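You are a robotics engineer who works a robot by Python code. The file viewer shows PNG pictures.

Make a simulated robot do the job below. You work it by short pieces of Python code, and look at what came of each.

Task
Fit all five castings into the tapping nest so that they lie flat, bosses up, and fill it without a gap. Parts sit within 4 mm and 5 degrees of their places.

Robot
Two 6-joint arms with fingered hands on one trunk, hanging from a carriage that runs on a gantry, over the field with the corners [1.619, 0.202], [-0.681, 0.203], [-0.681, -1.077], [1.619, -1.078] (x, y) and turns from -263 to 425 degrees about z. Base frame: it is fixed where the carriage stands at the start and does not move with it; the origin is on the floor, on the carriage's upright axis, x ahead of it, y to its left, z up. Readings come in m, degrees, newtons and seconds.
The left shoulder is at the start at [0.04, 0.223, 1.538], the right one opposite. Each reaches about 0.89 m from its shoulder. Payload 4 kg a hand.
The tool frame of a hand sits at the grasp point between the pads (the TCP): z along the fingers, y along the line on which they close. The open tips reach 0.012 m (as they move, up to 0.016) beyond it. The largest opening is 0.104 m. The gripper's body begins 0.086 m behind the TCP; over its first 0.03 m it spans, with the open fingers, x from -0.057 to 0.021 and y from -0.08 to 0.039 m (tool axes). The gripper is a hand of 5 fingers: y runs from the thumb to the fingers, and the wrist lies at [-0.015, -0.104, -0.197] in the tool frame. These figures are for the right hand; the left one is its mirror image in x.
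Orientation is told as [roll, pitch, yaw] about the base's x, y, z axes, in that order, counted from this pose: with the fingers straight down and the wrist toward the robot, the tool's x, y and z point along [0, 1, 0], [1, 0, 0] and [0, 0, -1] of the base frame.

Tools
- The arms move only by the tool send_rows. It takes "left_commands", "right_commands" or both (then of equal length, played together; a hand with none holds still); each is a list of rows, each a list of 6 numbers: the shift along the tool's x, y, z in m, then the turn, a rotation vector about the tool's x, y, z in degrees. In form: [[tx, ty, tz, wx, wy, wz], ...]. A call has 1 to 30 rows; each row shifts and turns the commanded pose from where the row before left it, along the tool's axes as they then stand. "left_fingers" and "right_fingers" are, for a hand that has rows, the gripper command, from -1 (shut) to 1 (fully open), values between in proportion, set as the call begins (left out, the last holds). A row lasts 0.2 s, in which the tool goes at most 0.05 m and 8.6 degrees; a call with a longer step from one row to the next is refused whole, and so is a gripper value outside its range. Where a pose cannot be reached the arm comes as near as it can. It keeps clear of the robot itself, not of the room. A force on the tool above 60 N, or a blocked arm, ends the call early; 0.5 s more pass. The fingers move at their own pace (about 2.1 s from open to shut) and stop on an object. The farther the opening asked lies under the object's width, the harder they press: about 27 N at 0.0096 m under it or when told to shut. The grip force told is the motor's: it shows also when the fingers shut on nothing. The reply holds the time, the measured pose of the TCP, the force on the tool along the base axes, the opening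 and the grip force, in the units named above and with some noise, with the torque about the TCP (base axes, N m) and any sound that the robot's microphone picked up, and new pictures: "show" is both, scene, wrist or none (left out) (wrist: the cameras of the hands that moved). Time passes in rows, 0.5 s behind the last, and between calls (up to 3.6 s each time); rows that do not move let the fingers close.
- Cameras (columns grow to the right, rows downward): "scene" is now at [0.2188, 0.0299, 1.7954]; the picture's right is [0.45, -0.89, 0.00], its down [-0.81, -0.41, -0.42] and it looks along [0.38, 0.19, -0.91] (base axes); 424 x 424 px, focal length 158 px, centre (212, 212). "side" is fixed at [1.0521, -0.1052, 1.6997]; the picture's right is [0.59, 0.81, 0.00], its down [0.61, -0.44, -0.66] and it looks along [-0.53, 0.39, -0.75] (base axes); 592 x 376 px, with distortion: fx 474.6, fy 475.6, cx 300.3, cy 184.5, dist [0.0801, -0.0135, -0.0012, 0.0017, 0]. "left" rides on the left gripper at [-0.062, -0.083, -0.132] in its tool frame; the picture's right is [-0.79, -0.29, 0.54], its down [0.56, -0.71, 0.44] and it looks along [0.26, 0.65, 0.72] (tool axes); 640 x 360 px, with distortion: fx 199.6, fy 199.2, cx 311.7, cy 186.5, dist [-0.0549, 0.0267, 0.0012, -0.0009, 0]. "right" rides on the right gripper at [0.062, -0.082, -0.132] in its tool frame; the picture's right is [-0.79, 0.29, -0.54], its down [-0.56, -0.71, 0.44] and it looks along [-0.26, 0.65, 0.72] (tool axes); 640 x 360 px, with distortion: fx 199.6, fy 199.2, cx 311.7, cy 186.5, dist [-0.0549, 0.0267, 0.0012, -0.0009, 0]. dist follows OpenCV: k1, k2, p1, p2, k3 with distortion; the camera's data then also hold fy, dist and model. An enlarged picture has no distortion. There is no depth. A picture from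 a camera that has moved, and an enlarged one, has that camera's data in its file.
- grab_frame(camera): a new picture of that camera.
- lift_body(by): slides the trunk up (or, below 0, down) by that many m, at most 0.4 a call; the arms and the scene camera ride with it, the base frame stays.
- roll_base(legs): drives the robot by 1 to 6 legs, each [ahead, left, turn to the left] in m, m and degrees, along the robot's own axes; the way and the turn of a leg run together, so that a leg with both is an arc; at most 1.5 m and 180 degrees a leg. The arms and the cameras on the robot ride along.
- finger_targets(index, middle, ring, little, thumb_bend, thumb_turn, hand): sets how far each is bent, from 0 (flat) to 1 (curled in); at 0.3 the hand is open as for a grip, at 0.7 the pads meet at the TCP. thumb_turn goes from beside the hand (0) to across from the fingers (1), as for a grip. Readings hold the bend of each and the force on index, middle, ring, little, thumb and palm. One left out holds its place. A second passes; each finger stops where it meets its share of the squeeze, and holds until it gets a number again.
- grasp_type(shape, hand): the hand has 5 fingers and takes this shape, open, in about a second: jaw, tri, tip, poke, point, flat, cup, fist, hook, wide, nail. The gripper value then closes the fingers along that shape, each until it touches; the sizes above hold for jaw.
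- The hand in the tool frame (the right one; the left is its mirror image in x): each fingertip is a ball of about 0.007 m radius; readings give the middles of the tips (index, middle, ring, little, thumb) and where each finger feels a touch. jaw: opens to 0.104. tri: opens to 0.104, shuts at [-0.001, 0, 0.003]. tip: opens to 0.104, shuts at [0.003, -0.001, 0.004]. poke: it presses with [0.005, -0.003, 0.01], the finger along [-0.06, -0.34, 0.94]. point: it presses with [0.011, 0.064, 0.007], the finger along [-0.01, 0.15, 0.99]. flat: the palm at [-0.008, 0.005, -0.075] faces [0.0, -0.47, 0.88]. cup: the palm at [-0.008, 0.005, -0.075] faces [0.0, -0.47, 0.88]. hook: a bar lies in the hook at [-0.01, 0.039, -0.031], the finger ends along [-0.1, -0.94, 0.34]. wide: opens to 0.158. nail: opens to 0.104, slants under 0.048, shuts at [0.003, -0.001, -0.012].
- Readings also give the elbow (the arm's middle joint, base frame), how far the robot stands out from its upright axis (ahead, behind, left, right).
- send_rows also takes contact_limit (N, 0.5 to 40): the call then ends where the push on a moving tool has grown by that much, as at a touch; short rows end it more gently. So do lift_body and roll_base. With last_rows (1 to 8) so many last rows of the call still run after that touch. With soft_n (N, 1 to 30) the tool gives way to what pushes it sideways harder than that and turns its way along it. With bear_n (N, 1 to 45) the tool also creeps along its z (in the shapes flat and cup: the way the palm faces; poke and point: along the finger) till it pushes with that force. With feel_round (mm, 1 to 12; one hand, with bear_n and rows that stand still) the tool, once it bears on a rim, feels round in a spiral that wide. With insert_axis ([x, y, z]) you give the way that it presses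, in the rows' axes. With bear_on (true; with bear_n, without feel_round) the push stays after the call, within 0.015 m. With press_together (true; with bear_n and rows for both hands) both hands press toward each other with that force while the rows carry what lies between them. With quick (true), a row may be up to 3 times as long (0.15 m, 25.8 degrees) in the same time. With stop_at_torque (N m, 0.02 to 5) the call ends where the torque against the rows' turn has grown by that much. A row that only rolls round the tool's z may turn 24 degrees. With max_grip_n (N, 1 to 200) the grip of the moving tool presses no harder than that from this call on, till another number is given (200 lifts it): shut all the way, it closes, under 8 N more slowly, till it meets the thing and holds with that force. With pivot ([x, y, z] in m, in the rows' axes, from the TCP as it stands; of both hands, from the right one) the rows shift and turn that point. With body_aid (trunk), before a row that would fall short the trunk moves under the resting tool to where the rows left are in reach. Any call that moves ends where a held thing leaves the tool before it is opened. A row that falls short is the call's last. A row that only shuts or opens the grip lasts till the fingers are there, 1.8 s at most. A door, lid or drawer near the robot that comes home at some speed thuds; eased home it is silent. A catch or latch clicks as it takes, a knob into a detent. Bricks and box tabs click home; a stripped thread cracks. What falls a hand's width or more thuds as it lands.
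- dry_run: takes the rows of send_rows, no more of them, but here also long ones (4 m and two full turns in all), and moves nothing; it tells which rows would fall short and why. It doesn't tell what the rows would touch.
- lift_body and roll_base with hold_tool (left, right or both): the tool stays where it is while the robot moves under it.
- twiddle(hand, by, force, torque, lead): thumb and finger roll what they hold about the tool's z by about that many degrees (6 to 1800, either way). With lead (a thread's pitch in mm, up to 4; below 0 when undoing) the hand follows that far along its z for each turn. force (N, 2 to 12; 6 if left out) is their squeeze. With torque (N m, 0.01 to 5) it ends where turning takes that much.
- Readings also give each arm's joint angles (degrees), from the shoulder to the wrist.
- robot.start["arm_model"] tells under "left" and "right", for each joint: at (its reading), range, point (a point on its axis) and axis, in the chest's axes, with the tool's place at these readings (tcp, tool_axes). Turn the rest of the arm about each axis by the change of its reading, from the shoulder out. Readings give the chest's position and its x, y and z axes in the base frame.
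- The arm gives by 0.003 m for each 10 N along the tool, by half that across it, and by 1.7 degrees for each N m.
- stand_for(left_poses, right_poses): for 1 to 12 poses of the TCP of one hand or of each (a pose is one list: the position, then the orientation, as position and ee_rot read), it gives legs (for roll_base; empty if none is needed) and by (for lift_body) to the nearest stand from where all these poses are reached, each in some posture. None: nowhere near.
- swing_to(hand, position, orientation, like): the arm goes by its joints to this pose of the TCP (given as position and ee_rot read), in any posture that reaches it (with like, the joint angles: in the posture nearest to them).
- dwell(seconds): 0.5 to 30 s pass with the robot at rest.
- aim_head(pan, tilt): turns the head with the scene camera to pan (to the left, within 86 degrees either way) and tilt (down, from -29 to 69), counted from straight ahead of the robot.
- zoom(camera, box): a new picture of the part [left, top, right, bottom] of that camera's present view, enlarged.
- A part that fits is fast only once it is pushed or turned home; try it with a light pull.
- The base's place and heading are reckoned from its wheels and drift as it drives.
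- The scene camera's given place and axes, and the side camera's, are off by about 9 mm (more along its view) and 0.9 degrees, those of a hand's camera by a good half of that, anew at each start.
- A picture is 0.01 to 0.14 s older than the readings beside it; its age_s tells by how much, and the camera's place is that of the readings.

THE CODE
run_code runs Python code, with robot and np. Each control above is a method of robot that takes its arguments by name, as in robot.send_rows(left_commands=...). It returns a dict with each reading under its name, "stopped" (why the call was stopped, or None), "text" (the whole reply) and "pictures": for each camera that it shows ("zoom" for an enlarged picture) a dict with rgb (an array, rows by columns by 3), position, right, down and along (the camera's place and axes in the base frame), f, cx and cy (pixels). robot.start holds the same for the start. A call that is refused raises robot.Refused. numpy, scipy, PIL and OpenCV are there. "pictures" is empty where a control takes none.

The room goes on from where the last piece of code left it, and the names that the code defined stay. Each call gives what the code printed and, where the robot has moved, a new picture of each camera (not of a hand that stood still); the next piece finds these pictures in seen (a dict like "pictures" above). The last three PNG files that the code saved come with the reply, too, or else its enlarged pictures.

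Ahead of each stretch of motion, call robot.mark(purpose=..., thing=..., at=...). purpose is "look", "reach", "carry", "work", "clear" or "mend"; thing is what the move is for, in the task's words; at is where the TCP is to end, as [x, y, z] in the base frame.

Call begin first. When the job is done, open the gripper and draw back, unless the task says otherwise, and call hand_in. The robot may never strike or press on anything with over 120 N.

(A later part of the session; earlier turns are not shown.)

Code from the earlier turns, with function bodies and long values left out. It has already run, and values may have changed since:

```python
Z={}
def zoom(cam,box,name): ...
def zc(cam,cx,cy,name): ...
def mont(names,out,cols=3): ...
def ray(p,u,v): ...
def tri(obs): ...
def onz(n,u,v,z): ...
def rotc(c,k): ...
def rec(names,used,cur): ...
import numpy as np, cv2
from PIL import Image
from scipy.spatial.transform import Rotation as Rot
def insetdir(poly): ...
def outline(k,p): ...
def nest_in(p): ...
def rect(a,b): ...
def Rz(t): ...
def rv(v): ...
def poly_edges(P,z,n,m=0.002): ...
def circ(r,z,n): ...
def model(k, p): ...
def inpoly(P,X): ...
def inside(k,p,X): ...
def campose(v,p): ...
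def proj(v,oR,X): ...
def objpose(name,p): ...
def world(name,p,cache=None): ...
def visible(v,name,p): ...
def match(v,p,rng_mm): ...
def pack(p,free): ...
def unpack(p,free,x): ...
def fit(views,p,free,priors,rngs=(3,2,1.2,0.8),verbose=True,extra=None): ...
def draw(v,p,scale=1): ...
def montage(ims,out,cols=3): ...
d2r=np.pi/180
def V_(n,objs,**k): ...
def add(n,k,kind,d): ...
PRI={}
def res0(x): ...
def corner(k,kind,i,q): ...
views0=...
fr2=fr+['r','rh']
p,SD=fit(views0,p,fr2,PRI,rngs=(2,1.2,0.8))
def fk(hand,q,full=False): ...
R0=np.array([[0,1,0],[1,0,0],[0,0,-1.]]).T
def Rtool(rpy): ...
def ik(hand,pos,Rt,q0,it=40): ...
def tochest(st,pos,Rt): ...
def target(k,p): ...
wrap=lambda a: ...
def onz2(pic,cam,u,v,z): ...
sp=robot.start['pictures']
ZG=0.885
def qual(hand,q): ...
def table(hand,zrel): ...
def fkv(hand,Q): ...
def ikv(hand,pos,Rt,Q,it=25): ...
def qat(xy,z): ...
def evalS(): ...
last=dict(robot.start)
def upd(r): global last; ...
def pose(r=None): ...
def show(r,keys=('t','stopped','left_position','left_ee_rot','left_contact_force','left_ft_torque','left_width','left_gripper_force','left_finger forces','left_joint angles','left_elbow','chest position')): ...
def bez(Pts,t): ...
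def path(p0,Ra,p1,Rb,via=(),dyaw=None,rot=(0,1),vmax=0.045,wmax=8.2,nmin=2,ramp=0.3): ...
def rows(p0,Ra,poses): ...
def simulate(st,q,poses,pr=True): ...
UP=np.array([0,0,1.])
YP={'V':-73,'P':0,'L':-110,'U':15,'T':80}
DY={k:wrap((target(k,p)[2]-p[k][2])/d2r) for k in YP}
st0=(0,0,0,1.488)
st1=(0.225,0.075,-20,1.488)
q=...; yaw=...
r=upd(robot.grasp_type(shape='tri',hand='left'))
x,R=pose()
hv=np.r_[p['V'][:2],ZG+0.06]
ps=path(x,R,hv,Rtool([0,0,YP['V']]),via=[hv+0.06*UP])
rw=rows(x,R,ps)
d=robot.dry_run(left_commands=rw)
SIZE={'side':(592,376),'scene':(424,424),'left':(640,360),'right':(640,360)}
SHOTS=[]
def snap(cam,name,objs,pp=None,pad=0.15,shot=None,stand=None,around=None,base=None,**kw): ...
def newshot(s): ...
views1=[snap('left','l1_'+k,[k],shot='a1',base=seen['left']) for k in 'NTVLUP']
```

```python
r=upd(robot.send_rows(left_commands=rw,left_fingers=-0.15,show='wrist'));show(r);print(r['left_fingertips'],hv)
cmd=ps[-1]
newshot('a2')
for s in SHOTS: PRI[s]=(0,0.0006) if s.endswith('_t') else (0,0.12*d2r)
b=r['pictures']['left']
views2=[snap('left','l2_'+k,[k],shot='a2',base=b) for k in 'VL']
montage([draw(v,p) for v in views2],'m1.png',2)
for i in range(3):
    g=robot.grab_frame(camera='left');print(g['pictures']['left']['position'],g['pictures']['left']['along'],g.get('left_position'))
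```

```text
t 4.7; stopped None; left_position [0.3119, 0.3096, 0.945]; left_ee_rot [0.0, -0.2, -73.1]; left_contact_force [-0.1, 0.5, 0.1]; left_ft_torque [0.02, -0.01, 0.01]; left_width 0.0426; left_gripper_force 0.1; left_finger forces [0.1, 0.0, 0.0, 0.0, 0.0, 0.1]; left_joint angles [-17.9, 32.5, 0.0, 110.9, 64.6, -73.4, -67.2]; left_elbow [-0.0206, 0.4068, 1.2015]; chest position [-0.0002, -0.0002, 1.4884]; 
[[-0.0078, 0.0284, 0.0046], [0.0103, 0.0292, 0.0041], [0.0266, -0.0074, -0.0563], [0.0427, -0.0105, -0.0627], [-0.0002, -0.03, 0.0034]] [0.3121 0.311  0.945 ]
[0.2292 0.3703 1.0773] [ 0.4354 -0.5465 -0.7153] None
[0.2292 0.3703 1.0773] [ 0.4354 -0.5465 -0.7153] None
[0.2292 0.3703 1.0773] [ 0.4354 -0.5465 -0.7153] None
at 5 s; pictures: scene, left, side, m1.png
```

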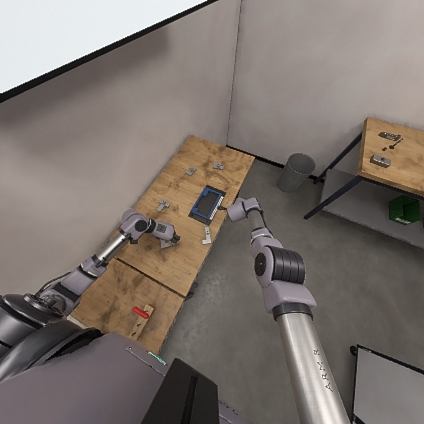

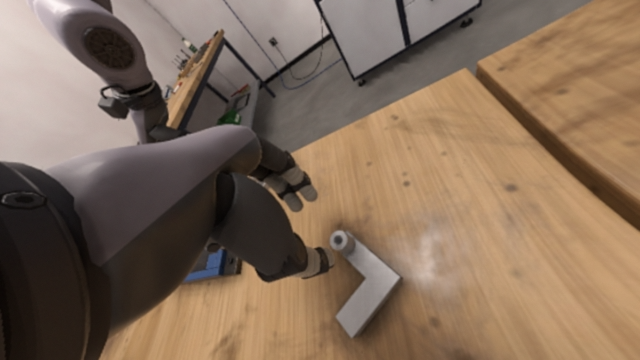

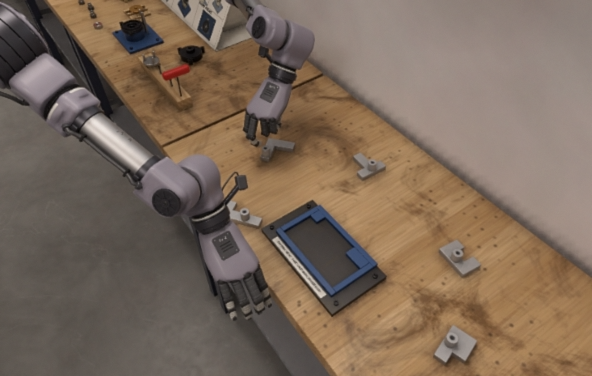

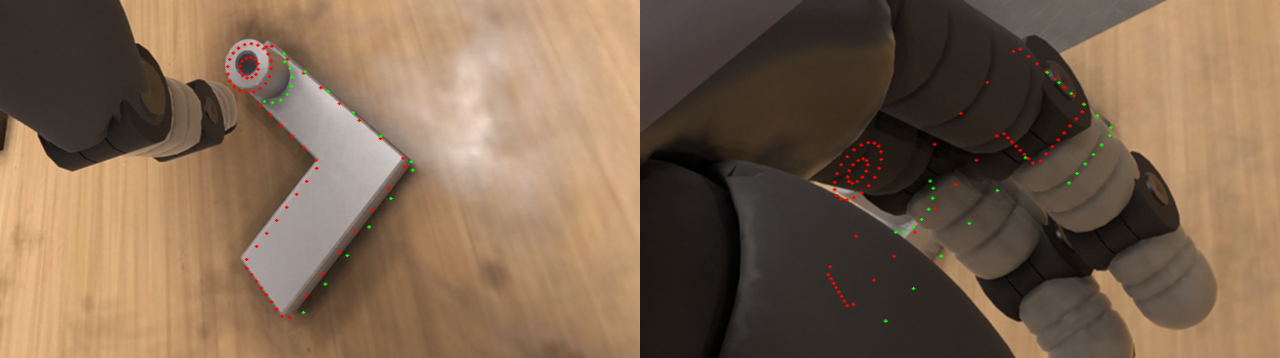

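```python
views2=views2[:1]
VW=views0+views1+views2
# the new shots first alone, then everything
PRI2=dict(PRI)
for s in SHOTS: PRI2[s]=(0,0.003) if s.endswith('_t') else (0,0.3*d2r)
p,SD=fit(views1+views2,p,['a1_t','a1_r','a2_t','a2_r'],PRI2,rngs=(5,3,1.5),verbose=False)
for k in SHOTS: print(k,p[k])
p,SD=fit(VW,p,fr2+SHOTS,PRI,rngs=(1.5,0.8))
for k in fr2+SHOTS: print(k,np.round(p[k],4),np.round(SD[k],4))
montage([draw(v,p) for v in views1[:3]+views2],'m1.png',2)
```

```text
a0_t [0. 0. 0.]
a0_r [0. 0. 0.]
a1_t [-0.0013 -0.0008  0.0005]
a1_r [-0.0017 -0.0008 -0.0004]
a2_t [-0.0006  0.0018 -0.0001]
a2_r [-0.0008  0.0019  0.0025]
s_P: P n=106 med=0.16; 
s_U: U n=105 med=0.12; 
s_T: T n=113 med=0.17; 
s_V: V n=106 med=0.21; 
s_L: L n=72 med=0.19; 
s_n1: N n=170 med=0.14; 
s_n2: N n=106 med=0.15; 
s_n3: N n=141 med=0.11; 
s_n4: N n=106 med=0.15; 
c_1: P n=103 med=0.22; U n=108 med=0.24; 
c_2: T n=129 med=0.19; V n=101 med=0.20; L n=99 med=0.30; 
c_n: N n=262 med=0.20; 
l_P: P n=83 med=0.20; 
l_U: U n=113 med=0.24; 
l_T: T n=125 med=0.14; 
l_V: V n=78 med=0.20; 
l_L: L n=97 med=0.23; 
l_n: N n=269 med=0.18; 
r_n1: N n=86 med=0.28; 
r_n2: N n=127 med=0.15; 
r_P: P n=96 med=0.16; 
l1_N: N n=269 med=0.19; 
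l1_T: T n=127 med=0.14; 
l1_V: V n=86 med=0.28; 
l1_L: L n=87 med=0.29; 
l1_U: U n=113 med=0.23; 
l1_P: P n=86 med=0.22; 
l2_V: V n=87 med=0.16; 
py -0.0097 0.0001
c 0.0241 0.0001
g 0.0007 0.0
h 0.0139 0.0003
hb 0.0221 0.0001
zt 0.8563 0.0027
tp 0.0123 0.0003
hw 0.0097 0.0001
w 0.0115 0.0001
e 0.0005 0.0001
pa 0.1241 0.0005
pb 0.0703 0.0003
P [0.911  0.3133 0.2591] [0.0027 0.0018 0.0046]
U [ 0.7968  0.4571 -0.117 ] [0.0022 0.0015 0.0041]
T [ 0.5044  0.4901 -0.0634] [0.0012 0.001  0.0035]
V [ 0.3113  0.3102 -0.8756] [0.0008 0.0009 0.0033]
L [0.452  0.1638 0.6255] [0.0012 0.0014 0.0039]
N [0.6208 0.2573 0.0021] [0.0016 0.0013 0.0026]
side_t [-0.0035  0.0007 -0.0083] [0.0026 0.0025 0.0041]
side_r [ 0.0125 -0.0103  0.0007] [0.0008 0.0018 0.002 ]
scene_t [0.0065 0.0102 0.0119] [0.0021 0.0019 0.003 ]
scene_r [0.0034 0.0063 0.0089] [0.0014 0.0018 0.0024]
left_t [ 0.0012  0.0018 -0.001 ] [0.0013 0.0011 0.0017]
left_r [-0.0051  0.0033 -0.0045] [0.0019 0.0019 0.0022]
right_t [-0.     -0.0038 -0.0054] [0.0016 0.0014 0.0023]
right_r [-0.0063 -0.0046  0.0008] [0.0017 0.0024 0.0024]
r 0.0098 0.0001
rh 0.0041 0.0001
a0_t [ 0.0006  0.0004 -0.0002] [0.0004 0.0005 0.0004]
a0_r [0.0009 0.0007 0.0002] [0.0015 0.0014 0.0014]
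a1_t [-0.0006 -0.0004  0.0003] [0.0004 0.0005 0.0004]
a1_r [-0.0011  0.     -0.0002] [0.0015 0.0014 0.0014]
a2_t [-0.      0.0001 -0.0001] [0.0006 0.0006 0.0005]
a2_r [-0.0001  0.0004  0.0006] [0.002  0.002  0.0019]
at 5 s; pictures: m1.png
```

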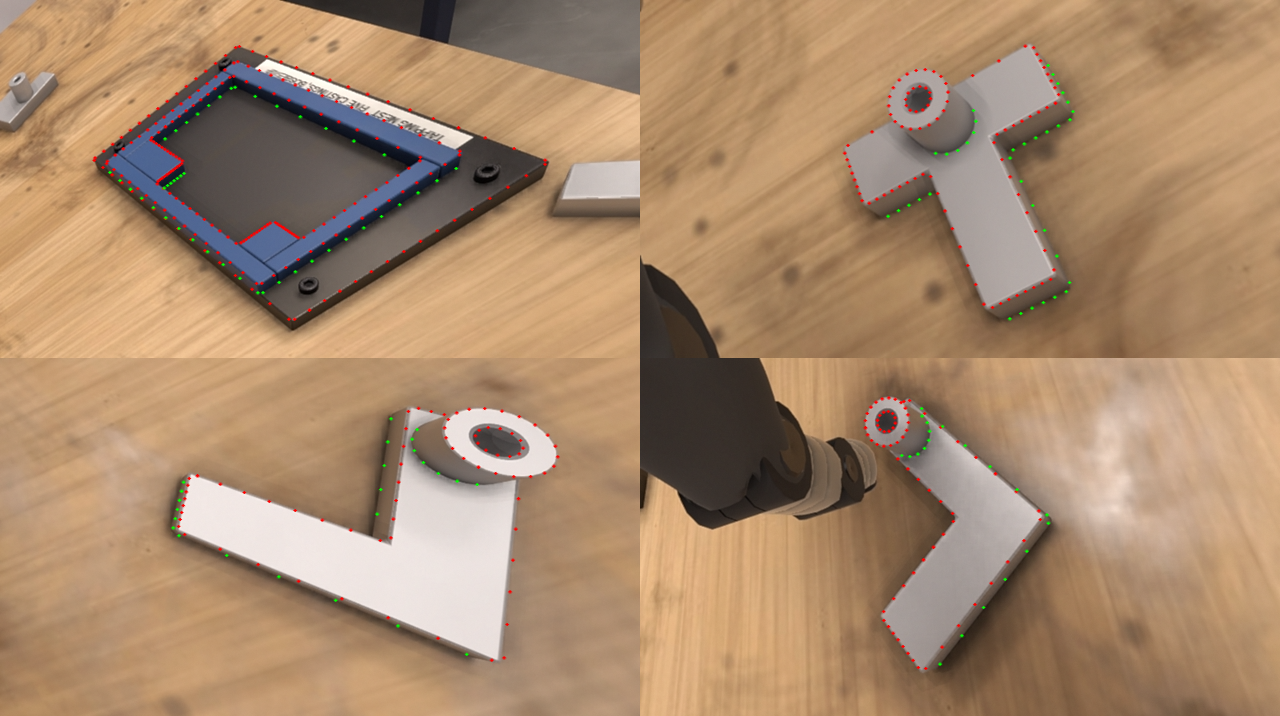

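```python
def go(p1,R1,via=(),fingers=None,frm=None,show_='wrist',dyaw=None,extra_rows=0,rot=(0,1),vmax=0.045,nmin=2,ramp=0.3,**kw):
    global cmd
    x,R=frm or cmd
    ps=path(x,R,p1,R1,via=via,dyaw=dyaw,rot=rot,vmax=vmax,nmin=nmin,ramp=ramp);rw=rows(x,R,ps)+[[0.]*6]*extra_rows
    if fingers is not None: kw['left_fingers']=fingers
    r=upd(robot.send_rows(left_commands=rw,show=show_,**kw));show(r)
    cmd=(np.array(p1),R1) if not r['stopped'] else pose()
    print('  rows',len(rw),'meas-cmd mm',((pose()[0]-p1)*1000).round(1),'deg',(Rot.from_matrix(pose()[1]@R1.T).as_rotvec()/d2r).round(2))
    return r
R=Rtool([0,0,YP['V']]);g=np.r_[p['V'][:2],0.885]-R@np.array([0.001,0.0005,0])
r=go(g,R,vmax=0.025)
newshot('a3');PRI['a3_t']=(0,0.0006);PRI['a3_r']=(0,0.12*d2r)
v3=snap('left','l3_V',['V'],shot='a3',base=r['pictures']['left'],pad=0.3)
Image.fromarray(draw(v3,p,2)).save('m1.png')
```

```text
t 6.0; stopped None; left_position [0.3115, 0.3118, 0.8855]; left_ee_rot [0.1, 0.1, -73.0]; left_contact_force [-1.5, -1.2, 5.1]; left_ft_torque [0.15, 0.09, 0.02]; left_width 0.0426; left_gripper_force 0.0; left_finger forces [0.0, 0.0, 0.0, 0.0, 5.4, 0.0]; left_joint angles [-14.7, 25.9, 0.0, 99.2, 61.3, -72.4, -76.7]; left_elbow [-0.0101, 0.3742, 1.1828]; chest position [-0.0002, 0.0001, 1.4886]; 
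  rows 5 meas-cmd mm [1.3 1.4 0.5] deg [ 0.12 -0.07 -0.  ]
at 6 s; pictures: scene, left, side, m1.png
```

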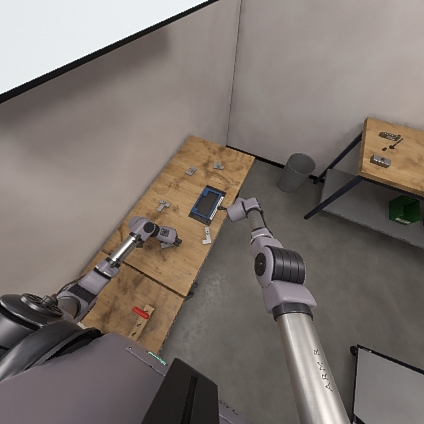

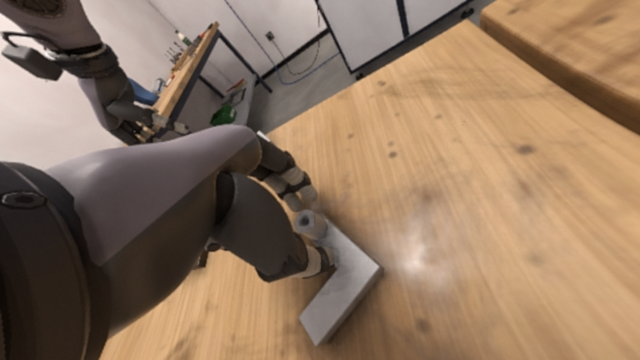

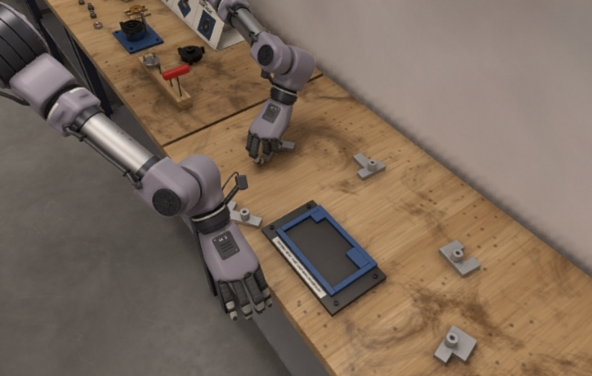

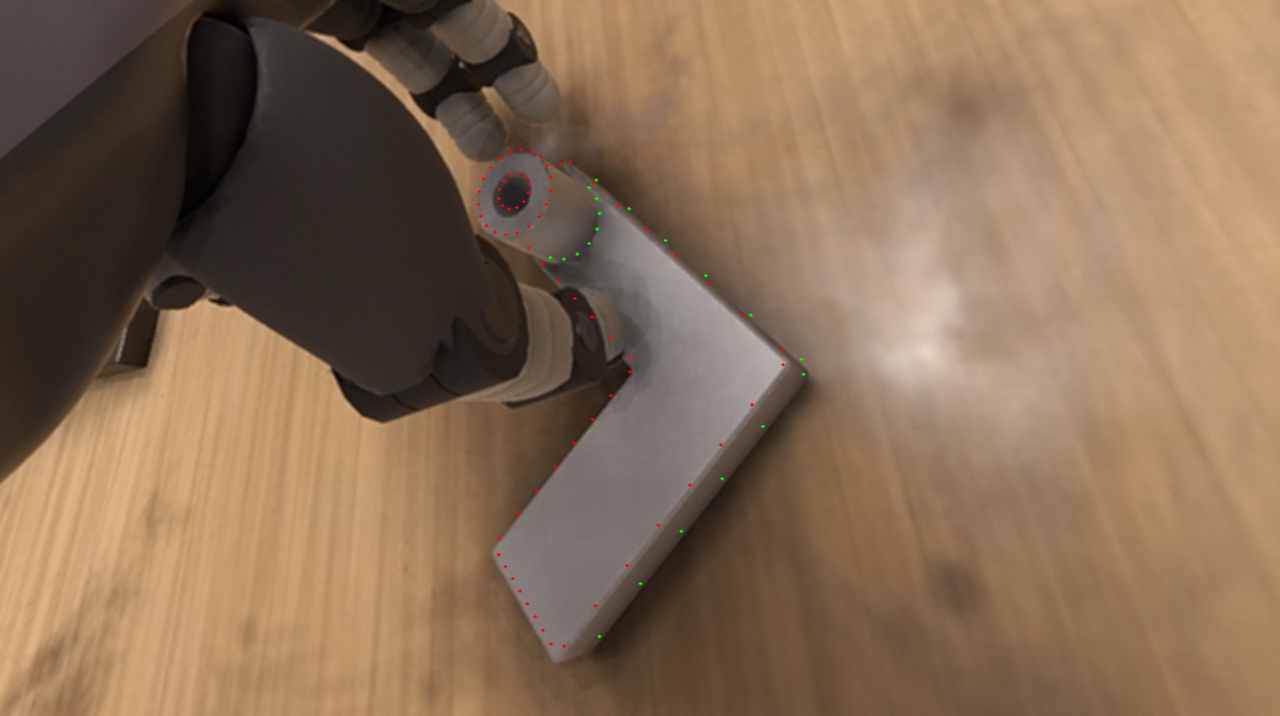

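```python
print(r['text'])
zoom('side',[225,110,320,175],'s_g')
```

```text
t: 6.0
left_position: [0.3115, 0.3118, 0.8855]
left_ee_rot: [0.1, 0.1, -73.0]
left_contact_force: [-1.5, -1.2, 5.1]
left_ft_torque: [0.15, 0.09, 0.02]
left_width: 0.0426
left_gripper_force: 0.0
left_shape: tri
left_bend: [0.53, 0.53, 0.95, 0.96, 0.54, 1.0]
left_finger forces: [0.0, 0.0, 0.0, 0.0, 5.4, 0.0]
left_fingertips: [[-0.0078, 0.0284, 0.0046], [0.0103, 0.0292, 0.0041], [0.0266, -0.0074, -0.0563], [0.0427, -0.0105, -0.0627], [-0.0002, -0.03, 0.0034]]
left_touch: [-, -, -, -, [-0.0042, -0.0337, 0.0111]]
left_joint angles: [-14.7, 25.9, 0.0, 99.2, 61.3, -72.4, -76.7]
left_elbow: [-0.0101, 0.3742, 1.1828]
right_position: [0.6205, 0.069, 0.9315]
right_ee_rot: [0.0, -0.1, 0.0]
right_contact_force: [0.5, 0.5, 0.6]
right_ft_torque: [-0.05, -0.02, 0.03]
right_width: 0.1036
right_gripper_force: 0.1
right_shape: jaw
right_bend: [0.3, 0.3, 0.3, 0.3, 0.3, 0.98]
right_finger forces: [0.0, 0.0, 0.0, 0.0, 0.1, 0.1]
right_fingertips: [[0.0116, 0.0575, 0.0031], [-0.0099, 0.059, 0.0044], [-0.0307, 0.0593, 0.0], [-0.0551, 0.0548, -0.0182], [0.0001, -0.0591, 0.0025]]
right_joint angles: [55.6, -21.0, 0.0, 2.7, 136.6, 29.7, -133.6]
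right_elbow: [0.3214, -0.0985, 1.3308]
left joints allow a turn about the tool's z of: [60.0, -230.0]
trunk travel left (down, up): [-0.661, 0.139]
robot x, y, heading: [0.0013, 0.002, -0.3]
stands out: [0.696, 0.094, 0.467, 0.295]
chest position: [-0.0002, 0.0001, 1.4886]
chest axes: [[1.0, 0.0, 0.0001], [0.0, 1.0, 0.0002], [-0.0001, -0.0002, 1.0]]
head pan, tilt: [27.0, 65.0]
s_g {'position': array([ 1.0521, -0.1052,  1.6997]), 'right': array([0.5901, 0.8073, 0.    ]), 'down': array([ 0.608 , -0.4444, -0.658 ]), 'along': array([-0.5312,  0.3883, -0.753 ]), 'f': 2785.1, 'cx': 458.8, 'cy': 434.9, 'age_s': 0.069, 'rgb': (380, 592, 3)}
at 6 s; pictures: s_g.png
```

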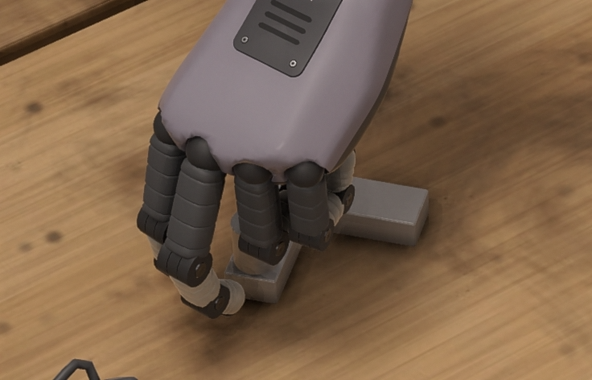

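```python
def handmask(v,poly):
    H,W=v['pic']['rgb'].shape[:2];m=np.zeros((H,W),np.uint8);cv2.fillPoly(m,[np.array(poly,np.int32)],1);v['mask']=m;return v
handmask(v3,[(0,0),(290,0),(290,60),(240,85),(240,115),(270,135),(315,145),(322,190),(255,215),(0,358)])
VW=views0+views1+views2+[v3]
extra=lambda q:np.array([(q['zt']+q['h']-0.875)/0.0007])
p,SD=fit(VW,p,fr2+SHOTS,PRI,rngs=(1.5,0.8),extra=extra,verbose=False)
for k in fr2+SHOTS: print(k,np.round(p[k],4),np.round(SD[k],4))
ZG=float(p['zt']+p['h']+0.0145);print(ZG)
R=cmd[1];g=np.r_[p['V'][:2],ZG]-R@np.array([0.001,0.0005,0]);print(g,cmd[0])
robot.mark(purpose='reach',thing='V-shaped casting',at=[float(a) for a in g])
r=go(g,R,nmin=1,show_='none')
r=upd(robot.send_rows(left_commands=[[0]*6],left_fingers=-1,show='wrist'));show(r);print(r['left_fingertips'],r.get('left_touch'))
```

```text
py -0.0097 0.0001
c 0.024 0.0001
g 0.0007 0.0
h 0.0139 0.0002
hb 0.022 0.0001
zt 0.8608 0.0007
tp 0.0123 0.0003
hw 0.0096 0.0001
w 0.0115 0.0001
e 0.0005 0.0001
pa 0.1236 0.0004
pb 0.07 0.0002
P [0.9086 0.3138 0.2584] [0.002  0.0018 0.0046]
U [ 0.795   0.457  -0.1176] [0.0016 0.0015 0.0041]
T [ 0.5038  0.4901 -0.0641] [0.0009 0.0009 0.0035]
V [ 0.3114  0.3111 -0.8763] [0.0007 0.0007 0.0032]
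L [0.4514 0.1651 0.6249] [0.0011 0.0011 0.0039]
N [0.6196 0.2581 0.0015] [0.0013 0.0012 0.0026]
side_t [-0.0038 -0.0029 -0.0065] [0.0026 0.0013 0.0036]
side_r [ 0.0125 -0.0099  0.0011] [0.0008 0.0018 0.002 ]
scene_t [0.005  0.009  0.0118] [0.0019 0.0018 0.0027]
scene_r [0.0035 0.0063 0.0095] [0.0014 0.0018 0.0024]
left_t [-0.0007  0.0005 -0.0031] [0.0007 0.0008 0.0008]
left_r [-0.0048  0.0034 -0.0039] [0.0019 0.0018 0.0022]
right_t [ 0.0004 -0.0053 -0.0087] [0.0015 0.0012 0.0009]
right_r [-0.0063 -0.0045  0.0016] [0.0017 0.0024 0.0024]
r 0.0098 0.0
rh 0.0042 0.0001
a0_t [ 0.0006  0.0004 -0.0003] [0.0004 0.0005 0.0004]
a0_r [0.0007 0.0007 0.0002] [0.0015 0.0014 0.0014]
a1_t [-0.0007 -0.0004  0.0004] [0.0004 0.0005 0.0004]
a1_r [-0.0012  0.     -0.0002] [0.0015 0.0014 0.0014]
a2_t [ 0.0001  0.0004 -0.0001] [0.0005 0.0005 0.0005]
a2_r [ 0.0008 -0.0001  0.0009] [0.0019 0.0019 0.0019]
a3_t [-0.0001 -0.0004  0.    ] [0.0005 0.0005 0.0005]
a3_r [-0.0009  0.0001 -0.0003] [0.002  0.0019 0.002 ]
0.8891925488097913
[0.3103 0.3112 0.8892] [0.3102 0.3104 0.885 ]
t 6.7; stopped None; left_position [0.3108, 0.3116, 0.8881]; left_ee_rot [0.1, 0.2, -73.0]; left_contact_force [0.5, -1.0, 0.4]; left_ft_torque [0.0, 0.01, 0.03]; left_width 0.0424; left_gripper_force 0.0; left_finger forces [0.0, 0.0, 0.1, 0.0, 0.0, 0.0]; left_joint angles [-14.7, 26.1, 0.0, 99.8, 61.2, -72.5, -76.2]; left_elbow [-0.007, 0.374, 1.182]; chest position [-0.0003, -0.0001, 1.4883]; 
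  rows 1 meas-cmd mm [ 0.5  0.4 -1.1] deg [ 0.22 -0.04 -0.  ]
t 8.8; stopped None; left_position [0.3107, 0.3117, 0.8879]; left_ee_rot [0.1, 0.1, -73.0]; left_contact_force [0.3, 0.1, 0.2]; left_ft_torque [-0.07, -0.01, -0.02]; left_width 0.0095; left_gripper_force 22.0; left_finger forces [10.3, 9.4, 0.1, 0.1, 18.6, 0.0]; left_joint angles [-14.7, 26.2, 0.0, 99.7, 61.4, -72.4, -76.3]; left_elbow [-0.009, 0.3741, 1.1815]; chest position [-0.0003, -0.0001, 1.4884]; 
[[-0.0073, 0.014, 0.004], [0.0099, 0.009, 0.0042], [0.0263, -0.0067, -0.0614], [0.0404, -0.0094, -0.066], [0.0007, -0.0135, 0.0033]] [[-0.0048, 0.0097, 0.0045], [0.0077, 0.0061, 0.0053], None, None, [-0.0004, -0.0087, 0.0023]]
at 9 s; pictures: scene, left, side
```

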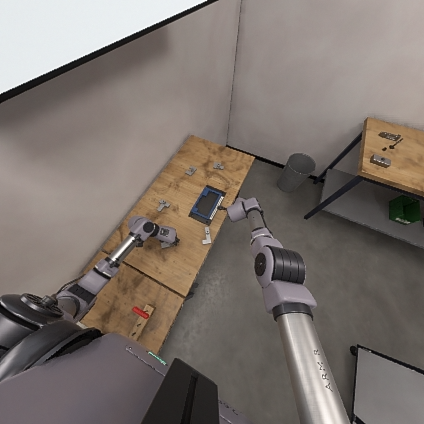

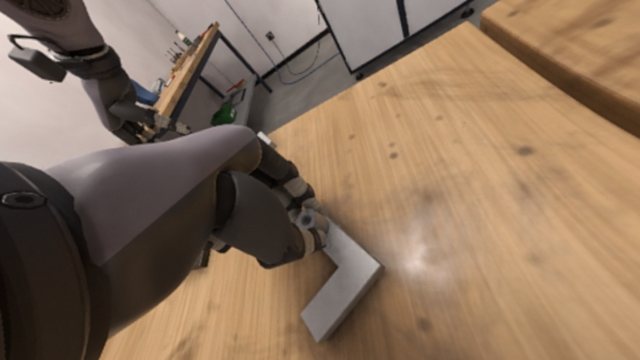

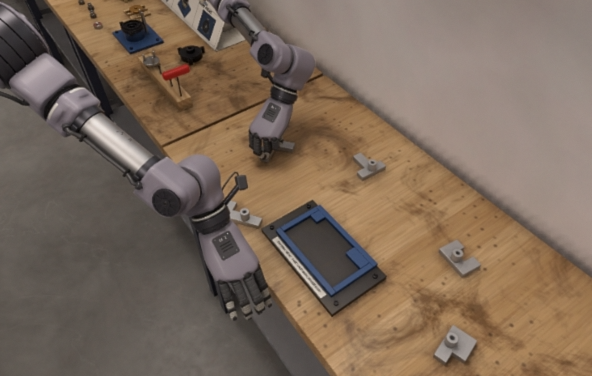

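```python
def held_from_world(name,pp,r):
    t,Ro=objpose(name,pp);x,R=pose(r);return R.T@(t-x),R.T@Ro
def set_world(name,pp,t,Ro):
    yaw=np.arctan2(Ro[1,0],Ro[0,0])
    for _ in range(3):
        w=Rot.from_matrix(Ro@Rz(-yaw)).as_rotvec();yaw+=w[2]
    pp[name]=np.r_[t,yaw,w[0],w[1]]
def set_held(name,pp,H,r):
    x,R=pose(r);set_world(name,pp,x+R@H[0],R@H[1])
def fmt(q): return 'xyz %s mm yaw %.2f tilt %s'%((q[:3]*1000).round(1),q[3]/d2r,(q[4:]/d2r).round(2))
def fmtH(H):
    Ro=R0@H[1];yaw=np.arctan2(Ro[1,0],Ro[0,0]);return 'in tool %s mm, yaw %.2f, up %s'%((H[0]*1000).round(1),yaw/d2r,(H[1][:,2]/d2r)[:2].round(2))
vg=snap('left','lg_V',['V_h'],around=['V'],base=r['pictures']['left'],pad=0.1)
set_world('V_h',p,*objpose('V',p));H0=held_from_world('V_h',p,r);rg_=r
robot.mark(purpose='carry',thing='V-shaped casting',at=[float(a) for a in (*target('V',p)[:2],ZG+0.012)])
r=go(cmd[0]+0.06*UP,cmd[1],vmax=0.025);print(r['left_fingertips'],r.get('left_touch'))
set_held('V_h2',p,H0,r)
vh=snap('left','lh_V',['V_h2'],base=r['pictures']['left'],pad=0.1)
montage([draw(vg,p,1.5),draw(vh,p,1.5)],'m1.png',2)
```

```text
t 10.3; stopped None; left_position [0.3103, 0.3122, 0.9494]; left_ee_rot [0.1, 0.1, -73.0]; left_contact_force [-0.6, -0.2, -0.8]; left_ft_torque [-0.03, -0.01, 0.02]; left_width 0.0084; left_gripper_force 27.1; left_finger forces [13.6, 12.5, 0.1, 0.0, 24.3, 0.1]; left_joint angles [-18.5, 33.4, 0.0, 112.0, 64.8, -73.2, -66.0]; left_elbow [-0.0216, 0.41, 1.2075]; chest position [-0.0003, -0.0001, 1.4884]; 
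  rows 5 meas-cmd mm [0.  1.  0.2] deg [ 0.12 -0.07 -0.  ]
[[-0.0073, 0.014, 0.004], [0.0099, 0.009, 0.0042], [0.0269, -0.0048, -0.0661], [0.0434, -0.0067, -0.0697], [0.0011, -0.0129, 0.003]] [[-0.0053, 0.0104, 0.0037], [0.0076, 0.0058, 0.006], None, None, [0.0011, -0.0088, 0.0034]]
at 10 s; pictures: scene, left, side, m1.png
```

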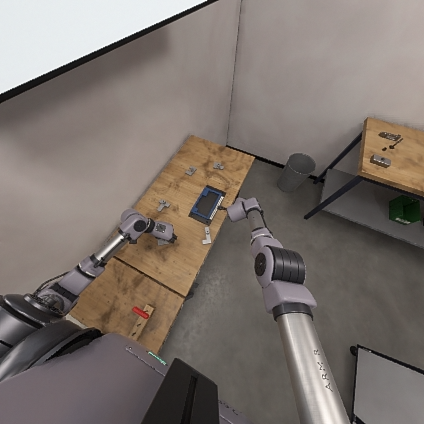

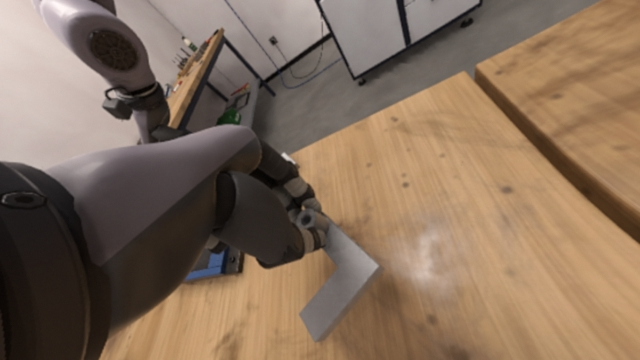

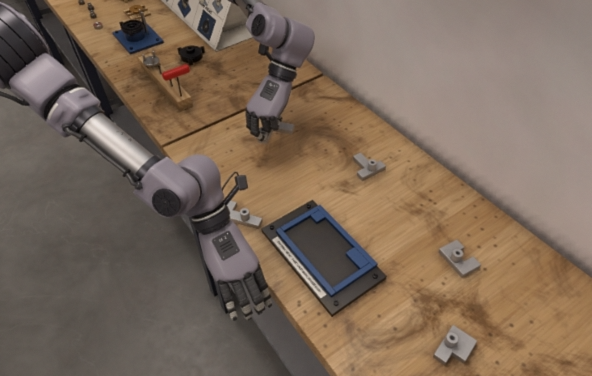

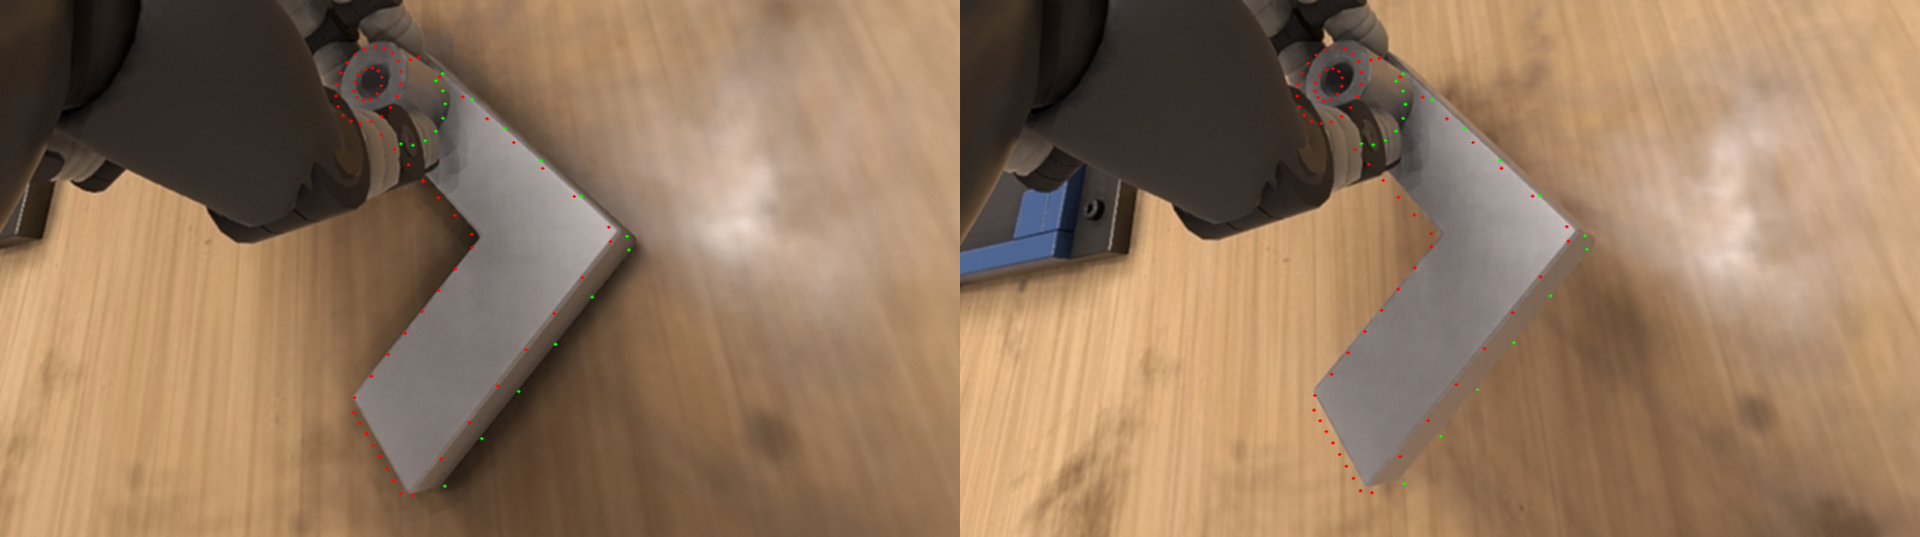

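```python
LK=sp['left']
def zoom2raw(pic,uv):
    x=(uv[...,0]+0.5-pic['cx'])/pic['f'];y=(uv[...,1]+0.5-pic['cy'])/pic['f']
    k1,k2,p1,p2,k3=LK['dist'];r2=x*x+y*y;f=1+k1*r2+k2*r2*r2
    x,y=x*f+2*p1*x*y+p2*(r2+2*x*x),y*f+p1*(r2+2*y*y)+2*p2*x*y
    return np.stack([x*LK['f']+LK['cx']-0.5,y*LK['fy']+LK['cy']-0.5],-1)
polys=[zoom2raw(vg['pic'],np.array(P,float)/1.5) for P in ([(0,0),(330,0),(345,40),(340,85),(375,106),(395,103),(428,98),(448,135),(443,173),(412,192),(342,226),(245,252),(205,228),(170,203),(70,203),(0,218)],[(330,0),(434,0),(436,60),(405,57),(385,40),(345,47)])]
polys.append(np.array([(0,158),(60,160),(100,148),(228,120),(255,125),(265,140),(295,160),(318,203),(298,210),(280,240),(240,258),(212,258),(182,288),(112,333),(102,360),(0,360)],float))
HM=np.zeros((360*4,640*4),np.uint8)
for P in polys: cv2.fillPoly(HM,[np.round((P+0.5)*4).astype(np.int32)],1)
def automask(v,M=None):
    M=HM if M is None else M
    H,W=v['pic']['rgb'].shape[:2];uv=np.stack(np.meshgrid(np.arange(W),np.arange(H)),-1).astype(float)
    q=(zoom2raw(v['pic'],uv)+0.5)*4
    v['mask']=M[np.clip(q[...,1].astype(int),0,1439),np.clip(q[...,0].astype(int),0,2559)];return v
automask(vg);automask(vh)
for v,n,rr in ((vg,'V_h',rg_),(vh,'V_h2',r)):
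    pr={n:(p[n].copy(),np.array([.003,.003,.003,.1,.05,.05]))}
    p,SD=fit([v],p,[n],pr,rngs=(3,2,1.2,0.8,0.6));print(fmt(p[n]),'| sd',fmt(SD[n]));print(fmtH(held_from_world(n,p,rr)))
print(fmtH(H0))
HV=held_from_world('V_h2',p,r)
montage([draw(vg,p,1.5),draw(vh,p,1.5)],'m1.png',2)
```

```text
lg_V: V_h n=66 med=0.12; 
xyz [310.5 310.  859.9] mm yaw -50.55 tilt [0.19 0.29] | sd xyz [0.7 0.3 0.9] mm yaw 0.49 tilt [0.85 1.17]
in tool [-0.7  1.6 28. ] mm, yaw 22.45, up [0.32 0.17]
lh_V: V_h2 n=65 med=0.17; 
xyz [309.3 310.  920.4] mm yaw -51.58 tilt [0.8  1.11] | sd xyz [0.8 0.3 0.8] mm yaw 0.51 tilt [0.82 1.19]
in tool [-1.7  1.9 29. ] mm, yaw 21.41, up [0.93 0.99]
in tool [ 0.4  0.9 27.1] mm, yaw 22.79, up [ 0.1 -0.1]
at 10 s; pictures: m1.png
```

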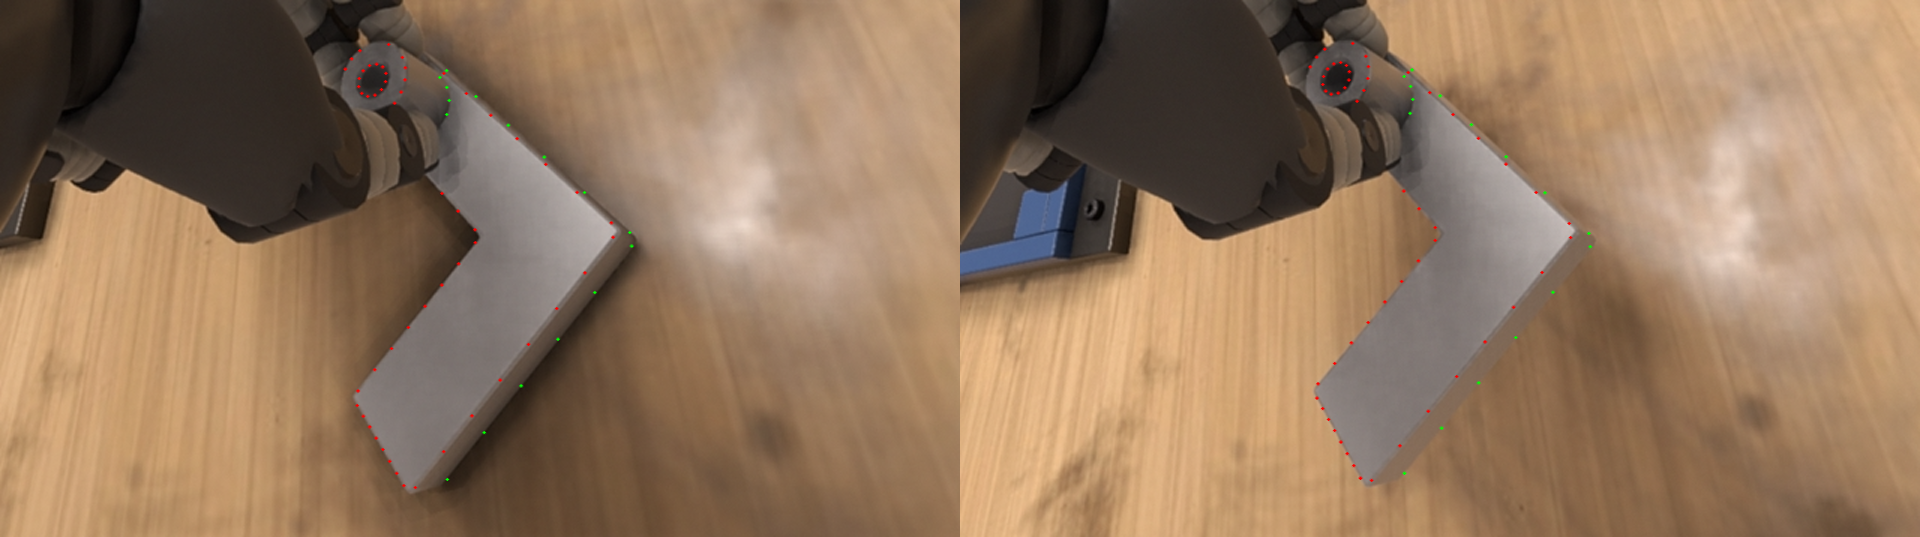

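```python
r=upd(robot.roll_base(legs=[[0.213,0.105,-20]]));show(r);print(r['robot x, y, heading'],r['chest axes'],r['right_position'],r['left_fingertips'])
```

```text
t 12.6; stopped None; left_position [0.6257, 0.2523, 0.9488]; left_ee_rot [0.0, 0.0, -92.7]; left_contact_force [-0.9, -0.3, -1.7]; left_ft_torque [-0.07, -0.02, 0.04]; left_width 0.0084; left_gripper_force 26.8; left_finger forces [13.9, 12.1, 0.0, 0.0, 24.1, 0.1]; left_joint angles [-18.4, 33.3, 0.0, 111.8, 64.8, -73.2, -66.2]; left_elbow [0.347, 0.4588, 1.2067]; chest position [0.228, 0.0641, 1.4884]; 
[0.2292, 0.0648, -19.8] [[0.9409, -0.3387, 0.0], [0.3387, 0.9409, 0.0], [0.0, 0.0, 1.0]] [0.8354, -0.0814, 0.9313] [[-0.0073, 0.014, 0.004], [0.0099, 0.009, 0.0042], [0.0269, -0.0048, -0.0661], [0.0434, -0.0067, -0.0697], [0.0003, -0.0138, 0.003]]
at 13 s; pictures: scene, right, left, side
```

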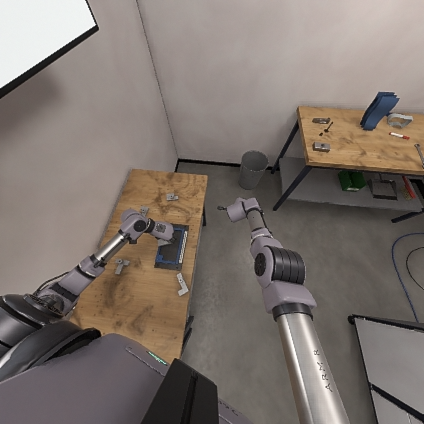

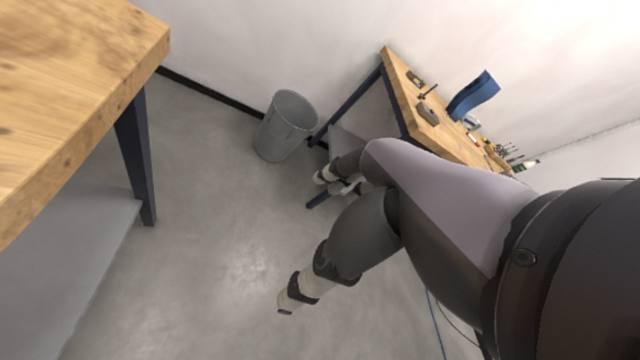

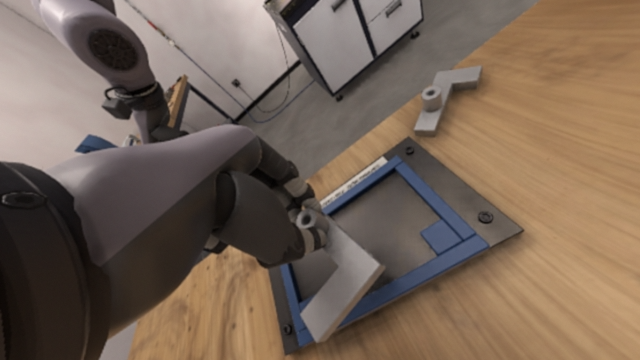

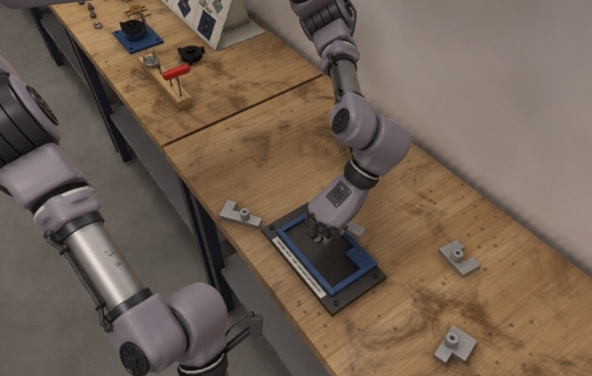

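```python
cmd=pose()
def newshot(s):
    p[s+'_t']=np.zeros(3);p[s+'_r']=np.zeros(3);PRI[s+'_t']=(0,0.0005);PRI[s+'_r']=(0,0.1*d2r);SHOTS.extend([s+'_t',s+'_r'])
newshot('b0');p['s1']=np.zeros(3)
set_held('V_b0',p,HV,r)
b=seen['left']
vb=[automask(snap('left','lb_N',['N','V_b0'],around=['N'],fit=['N'],base=b,shot='b0',stand='s1',pad=0.03)),
    snap('left','lb_L',['L'],base=b,shot='b0',stand='s1'),
    snap('scene','cb_L',['L'],stand='s1'),snap('scene','cb_T',['T'],stand='s1'),snap('scene','cb_P',['P'],stand='s1'),
    snap('side','sb_L',['L'])]
vbh=[automask(snap('left','lb_V',['V_b0'],base=b,shot='b0',stand='s1',pad=0.1)),snap('side','sb_V',['V_b0']),snap('scene','cb_V',['V_b0','N'],around=['V_b0'],stand='s1')]
montage([draw(v,p) for v in vb+vbh],'m1.png',3)
```

```text
at 13 s; pictures: m1.png
```

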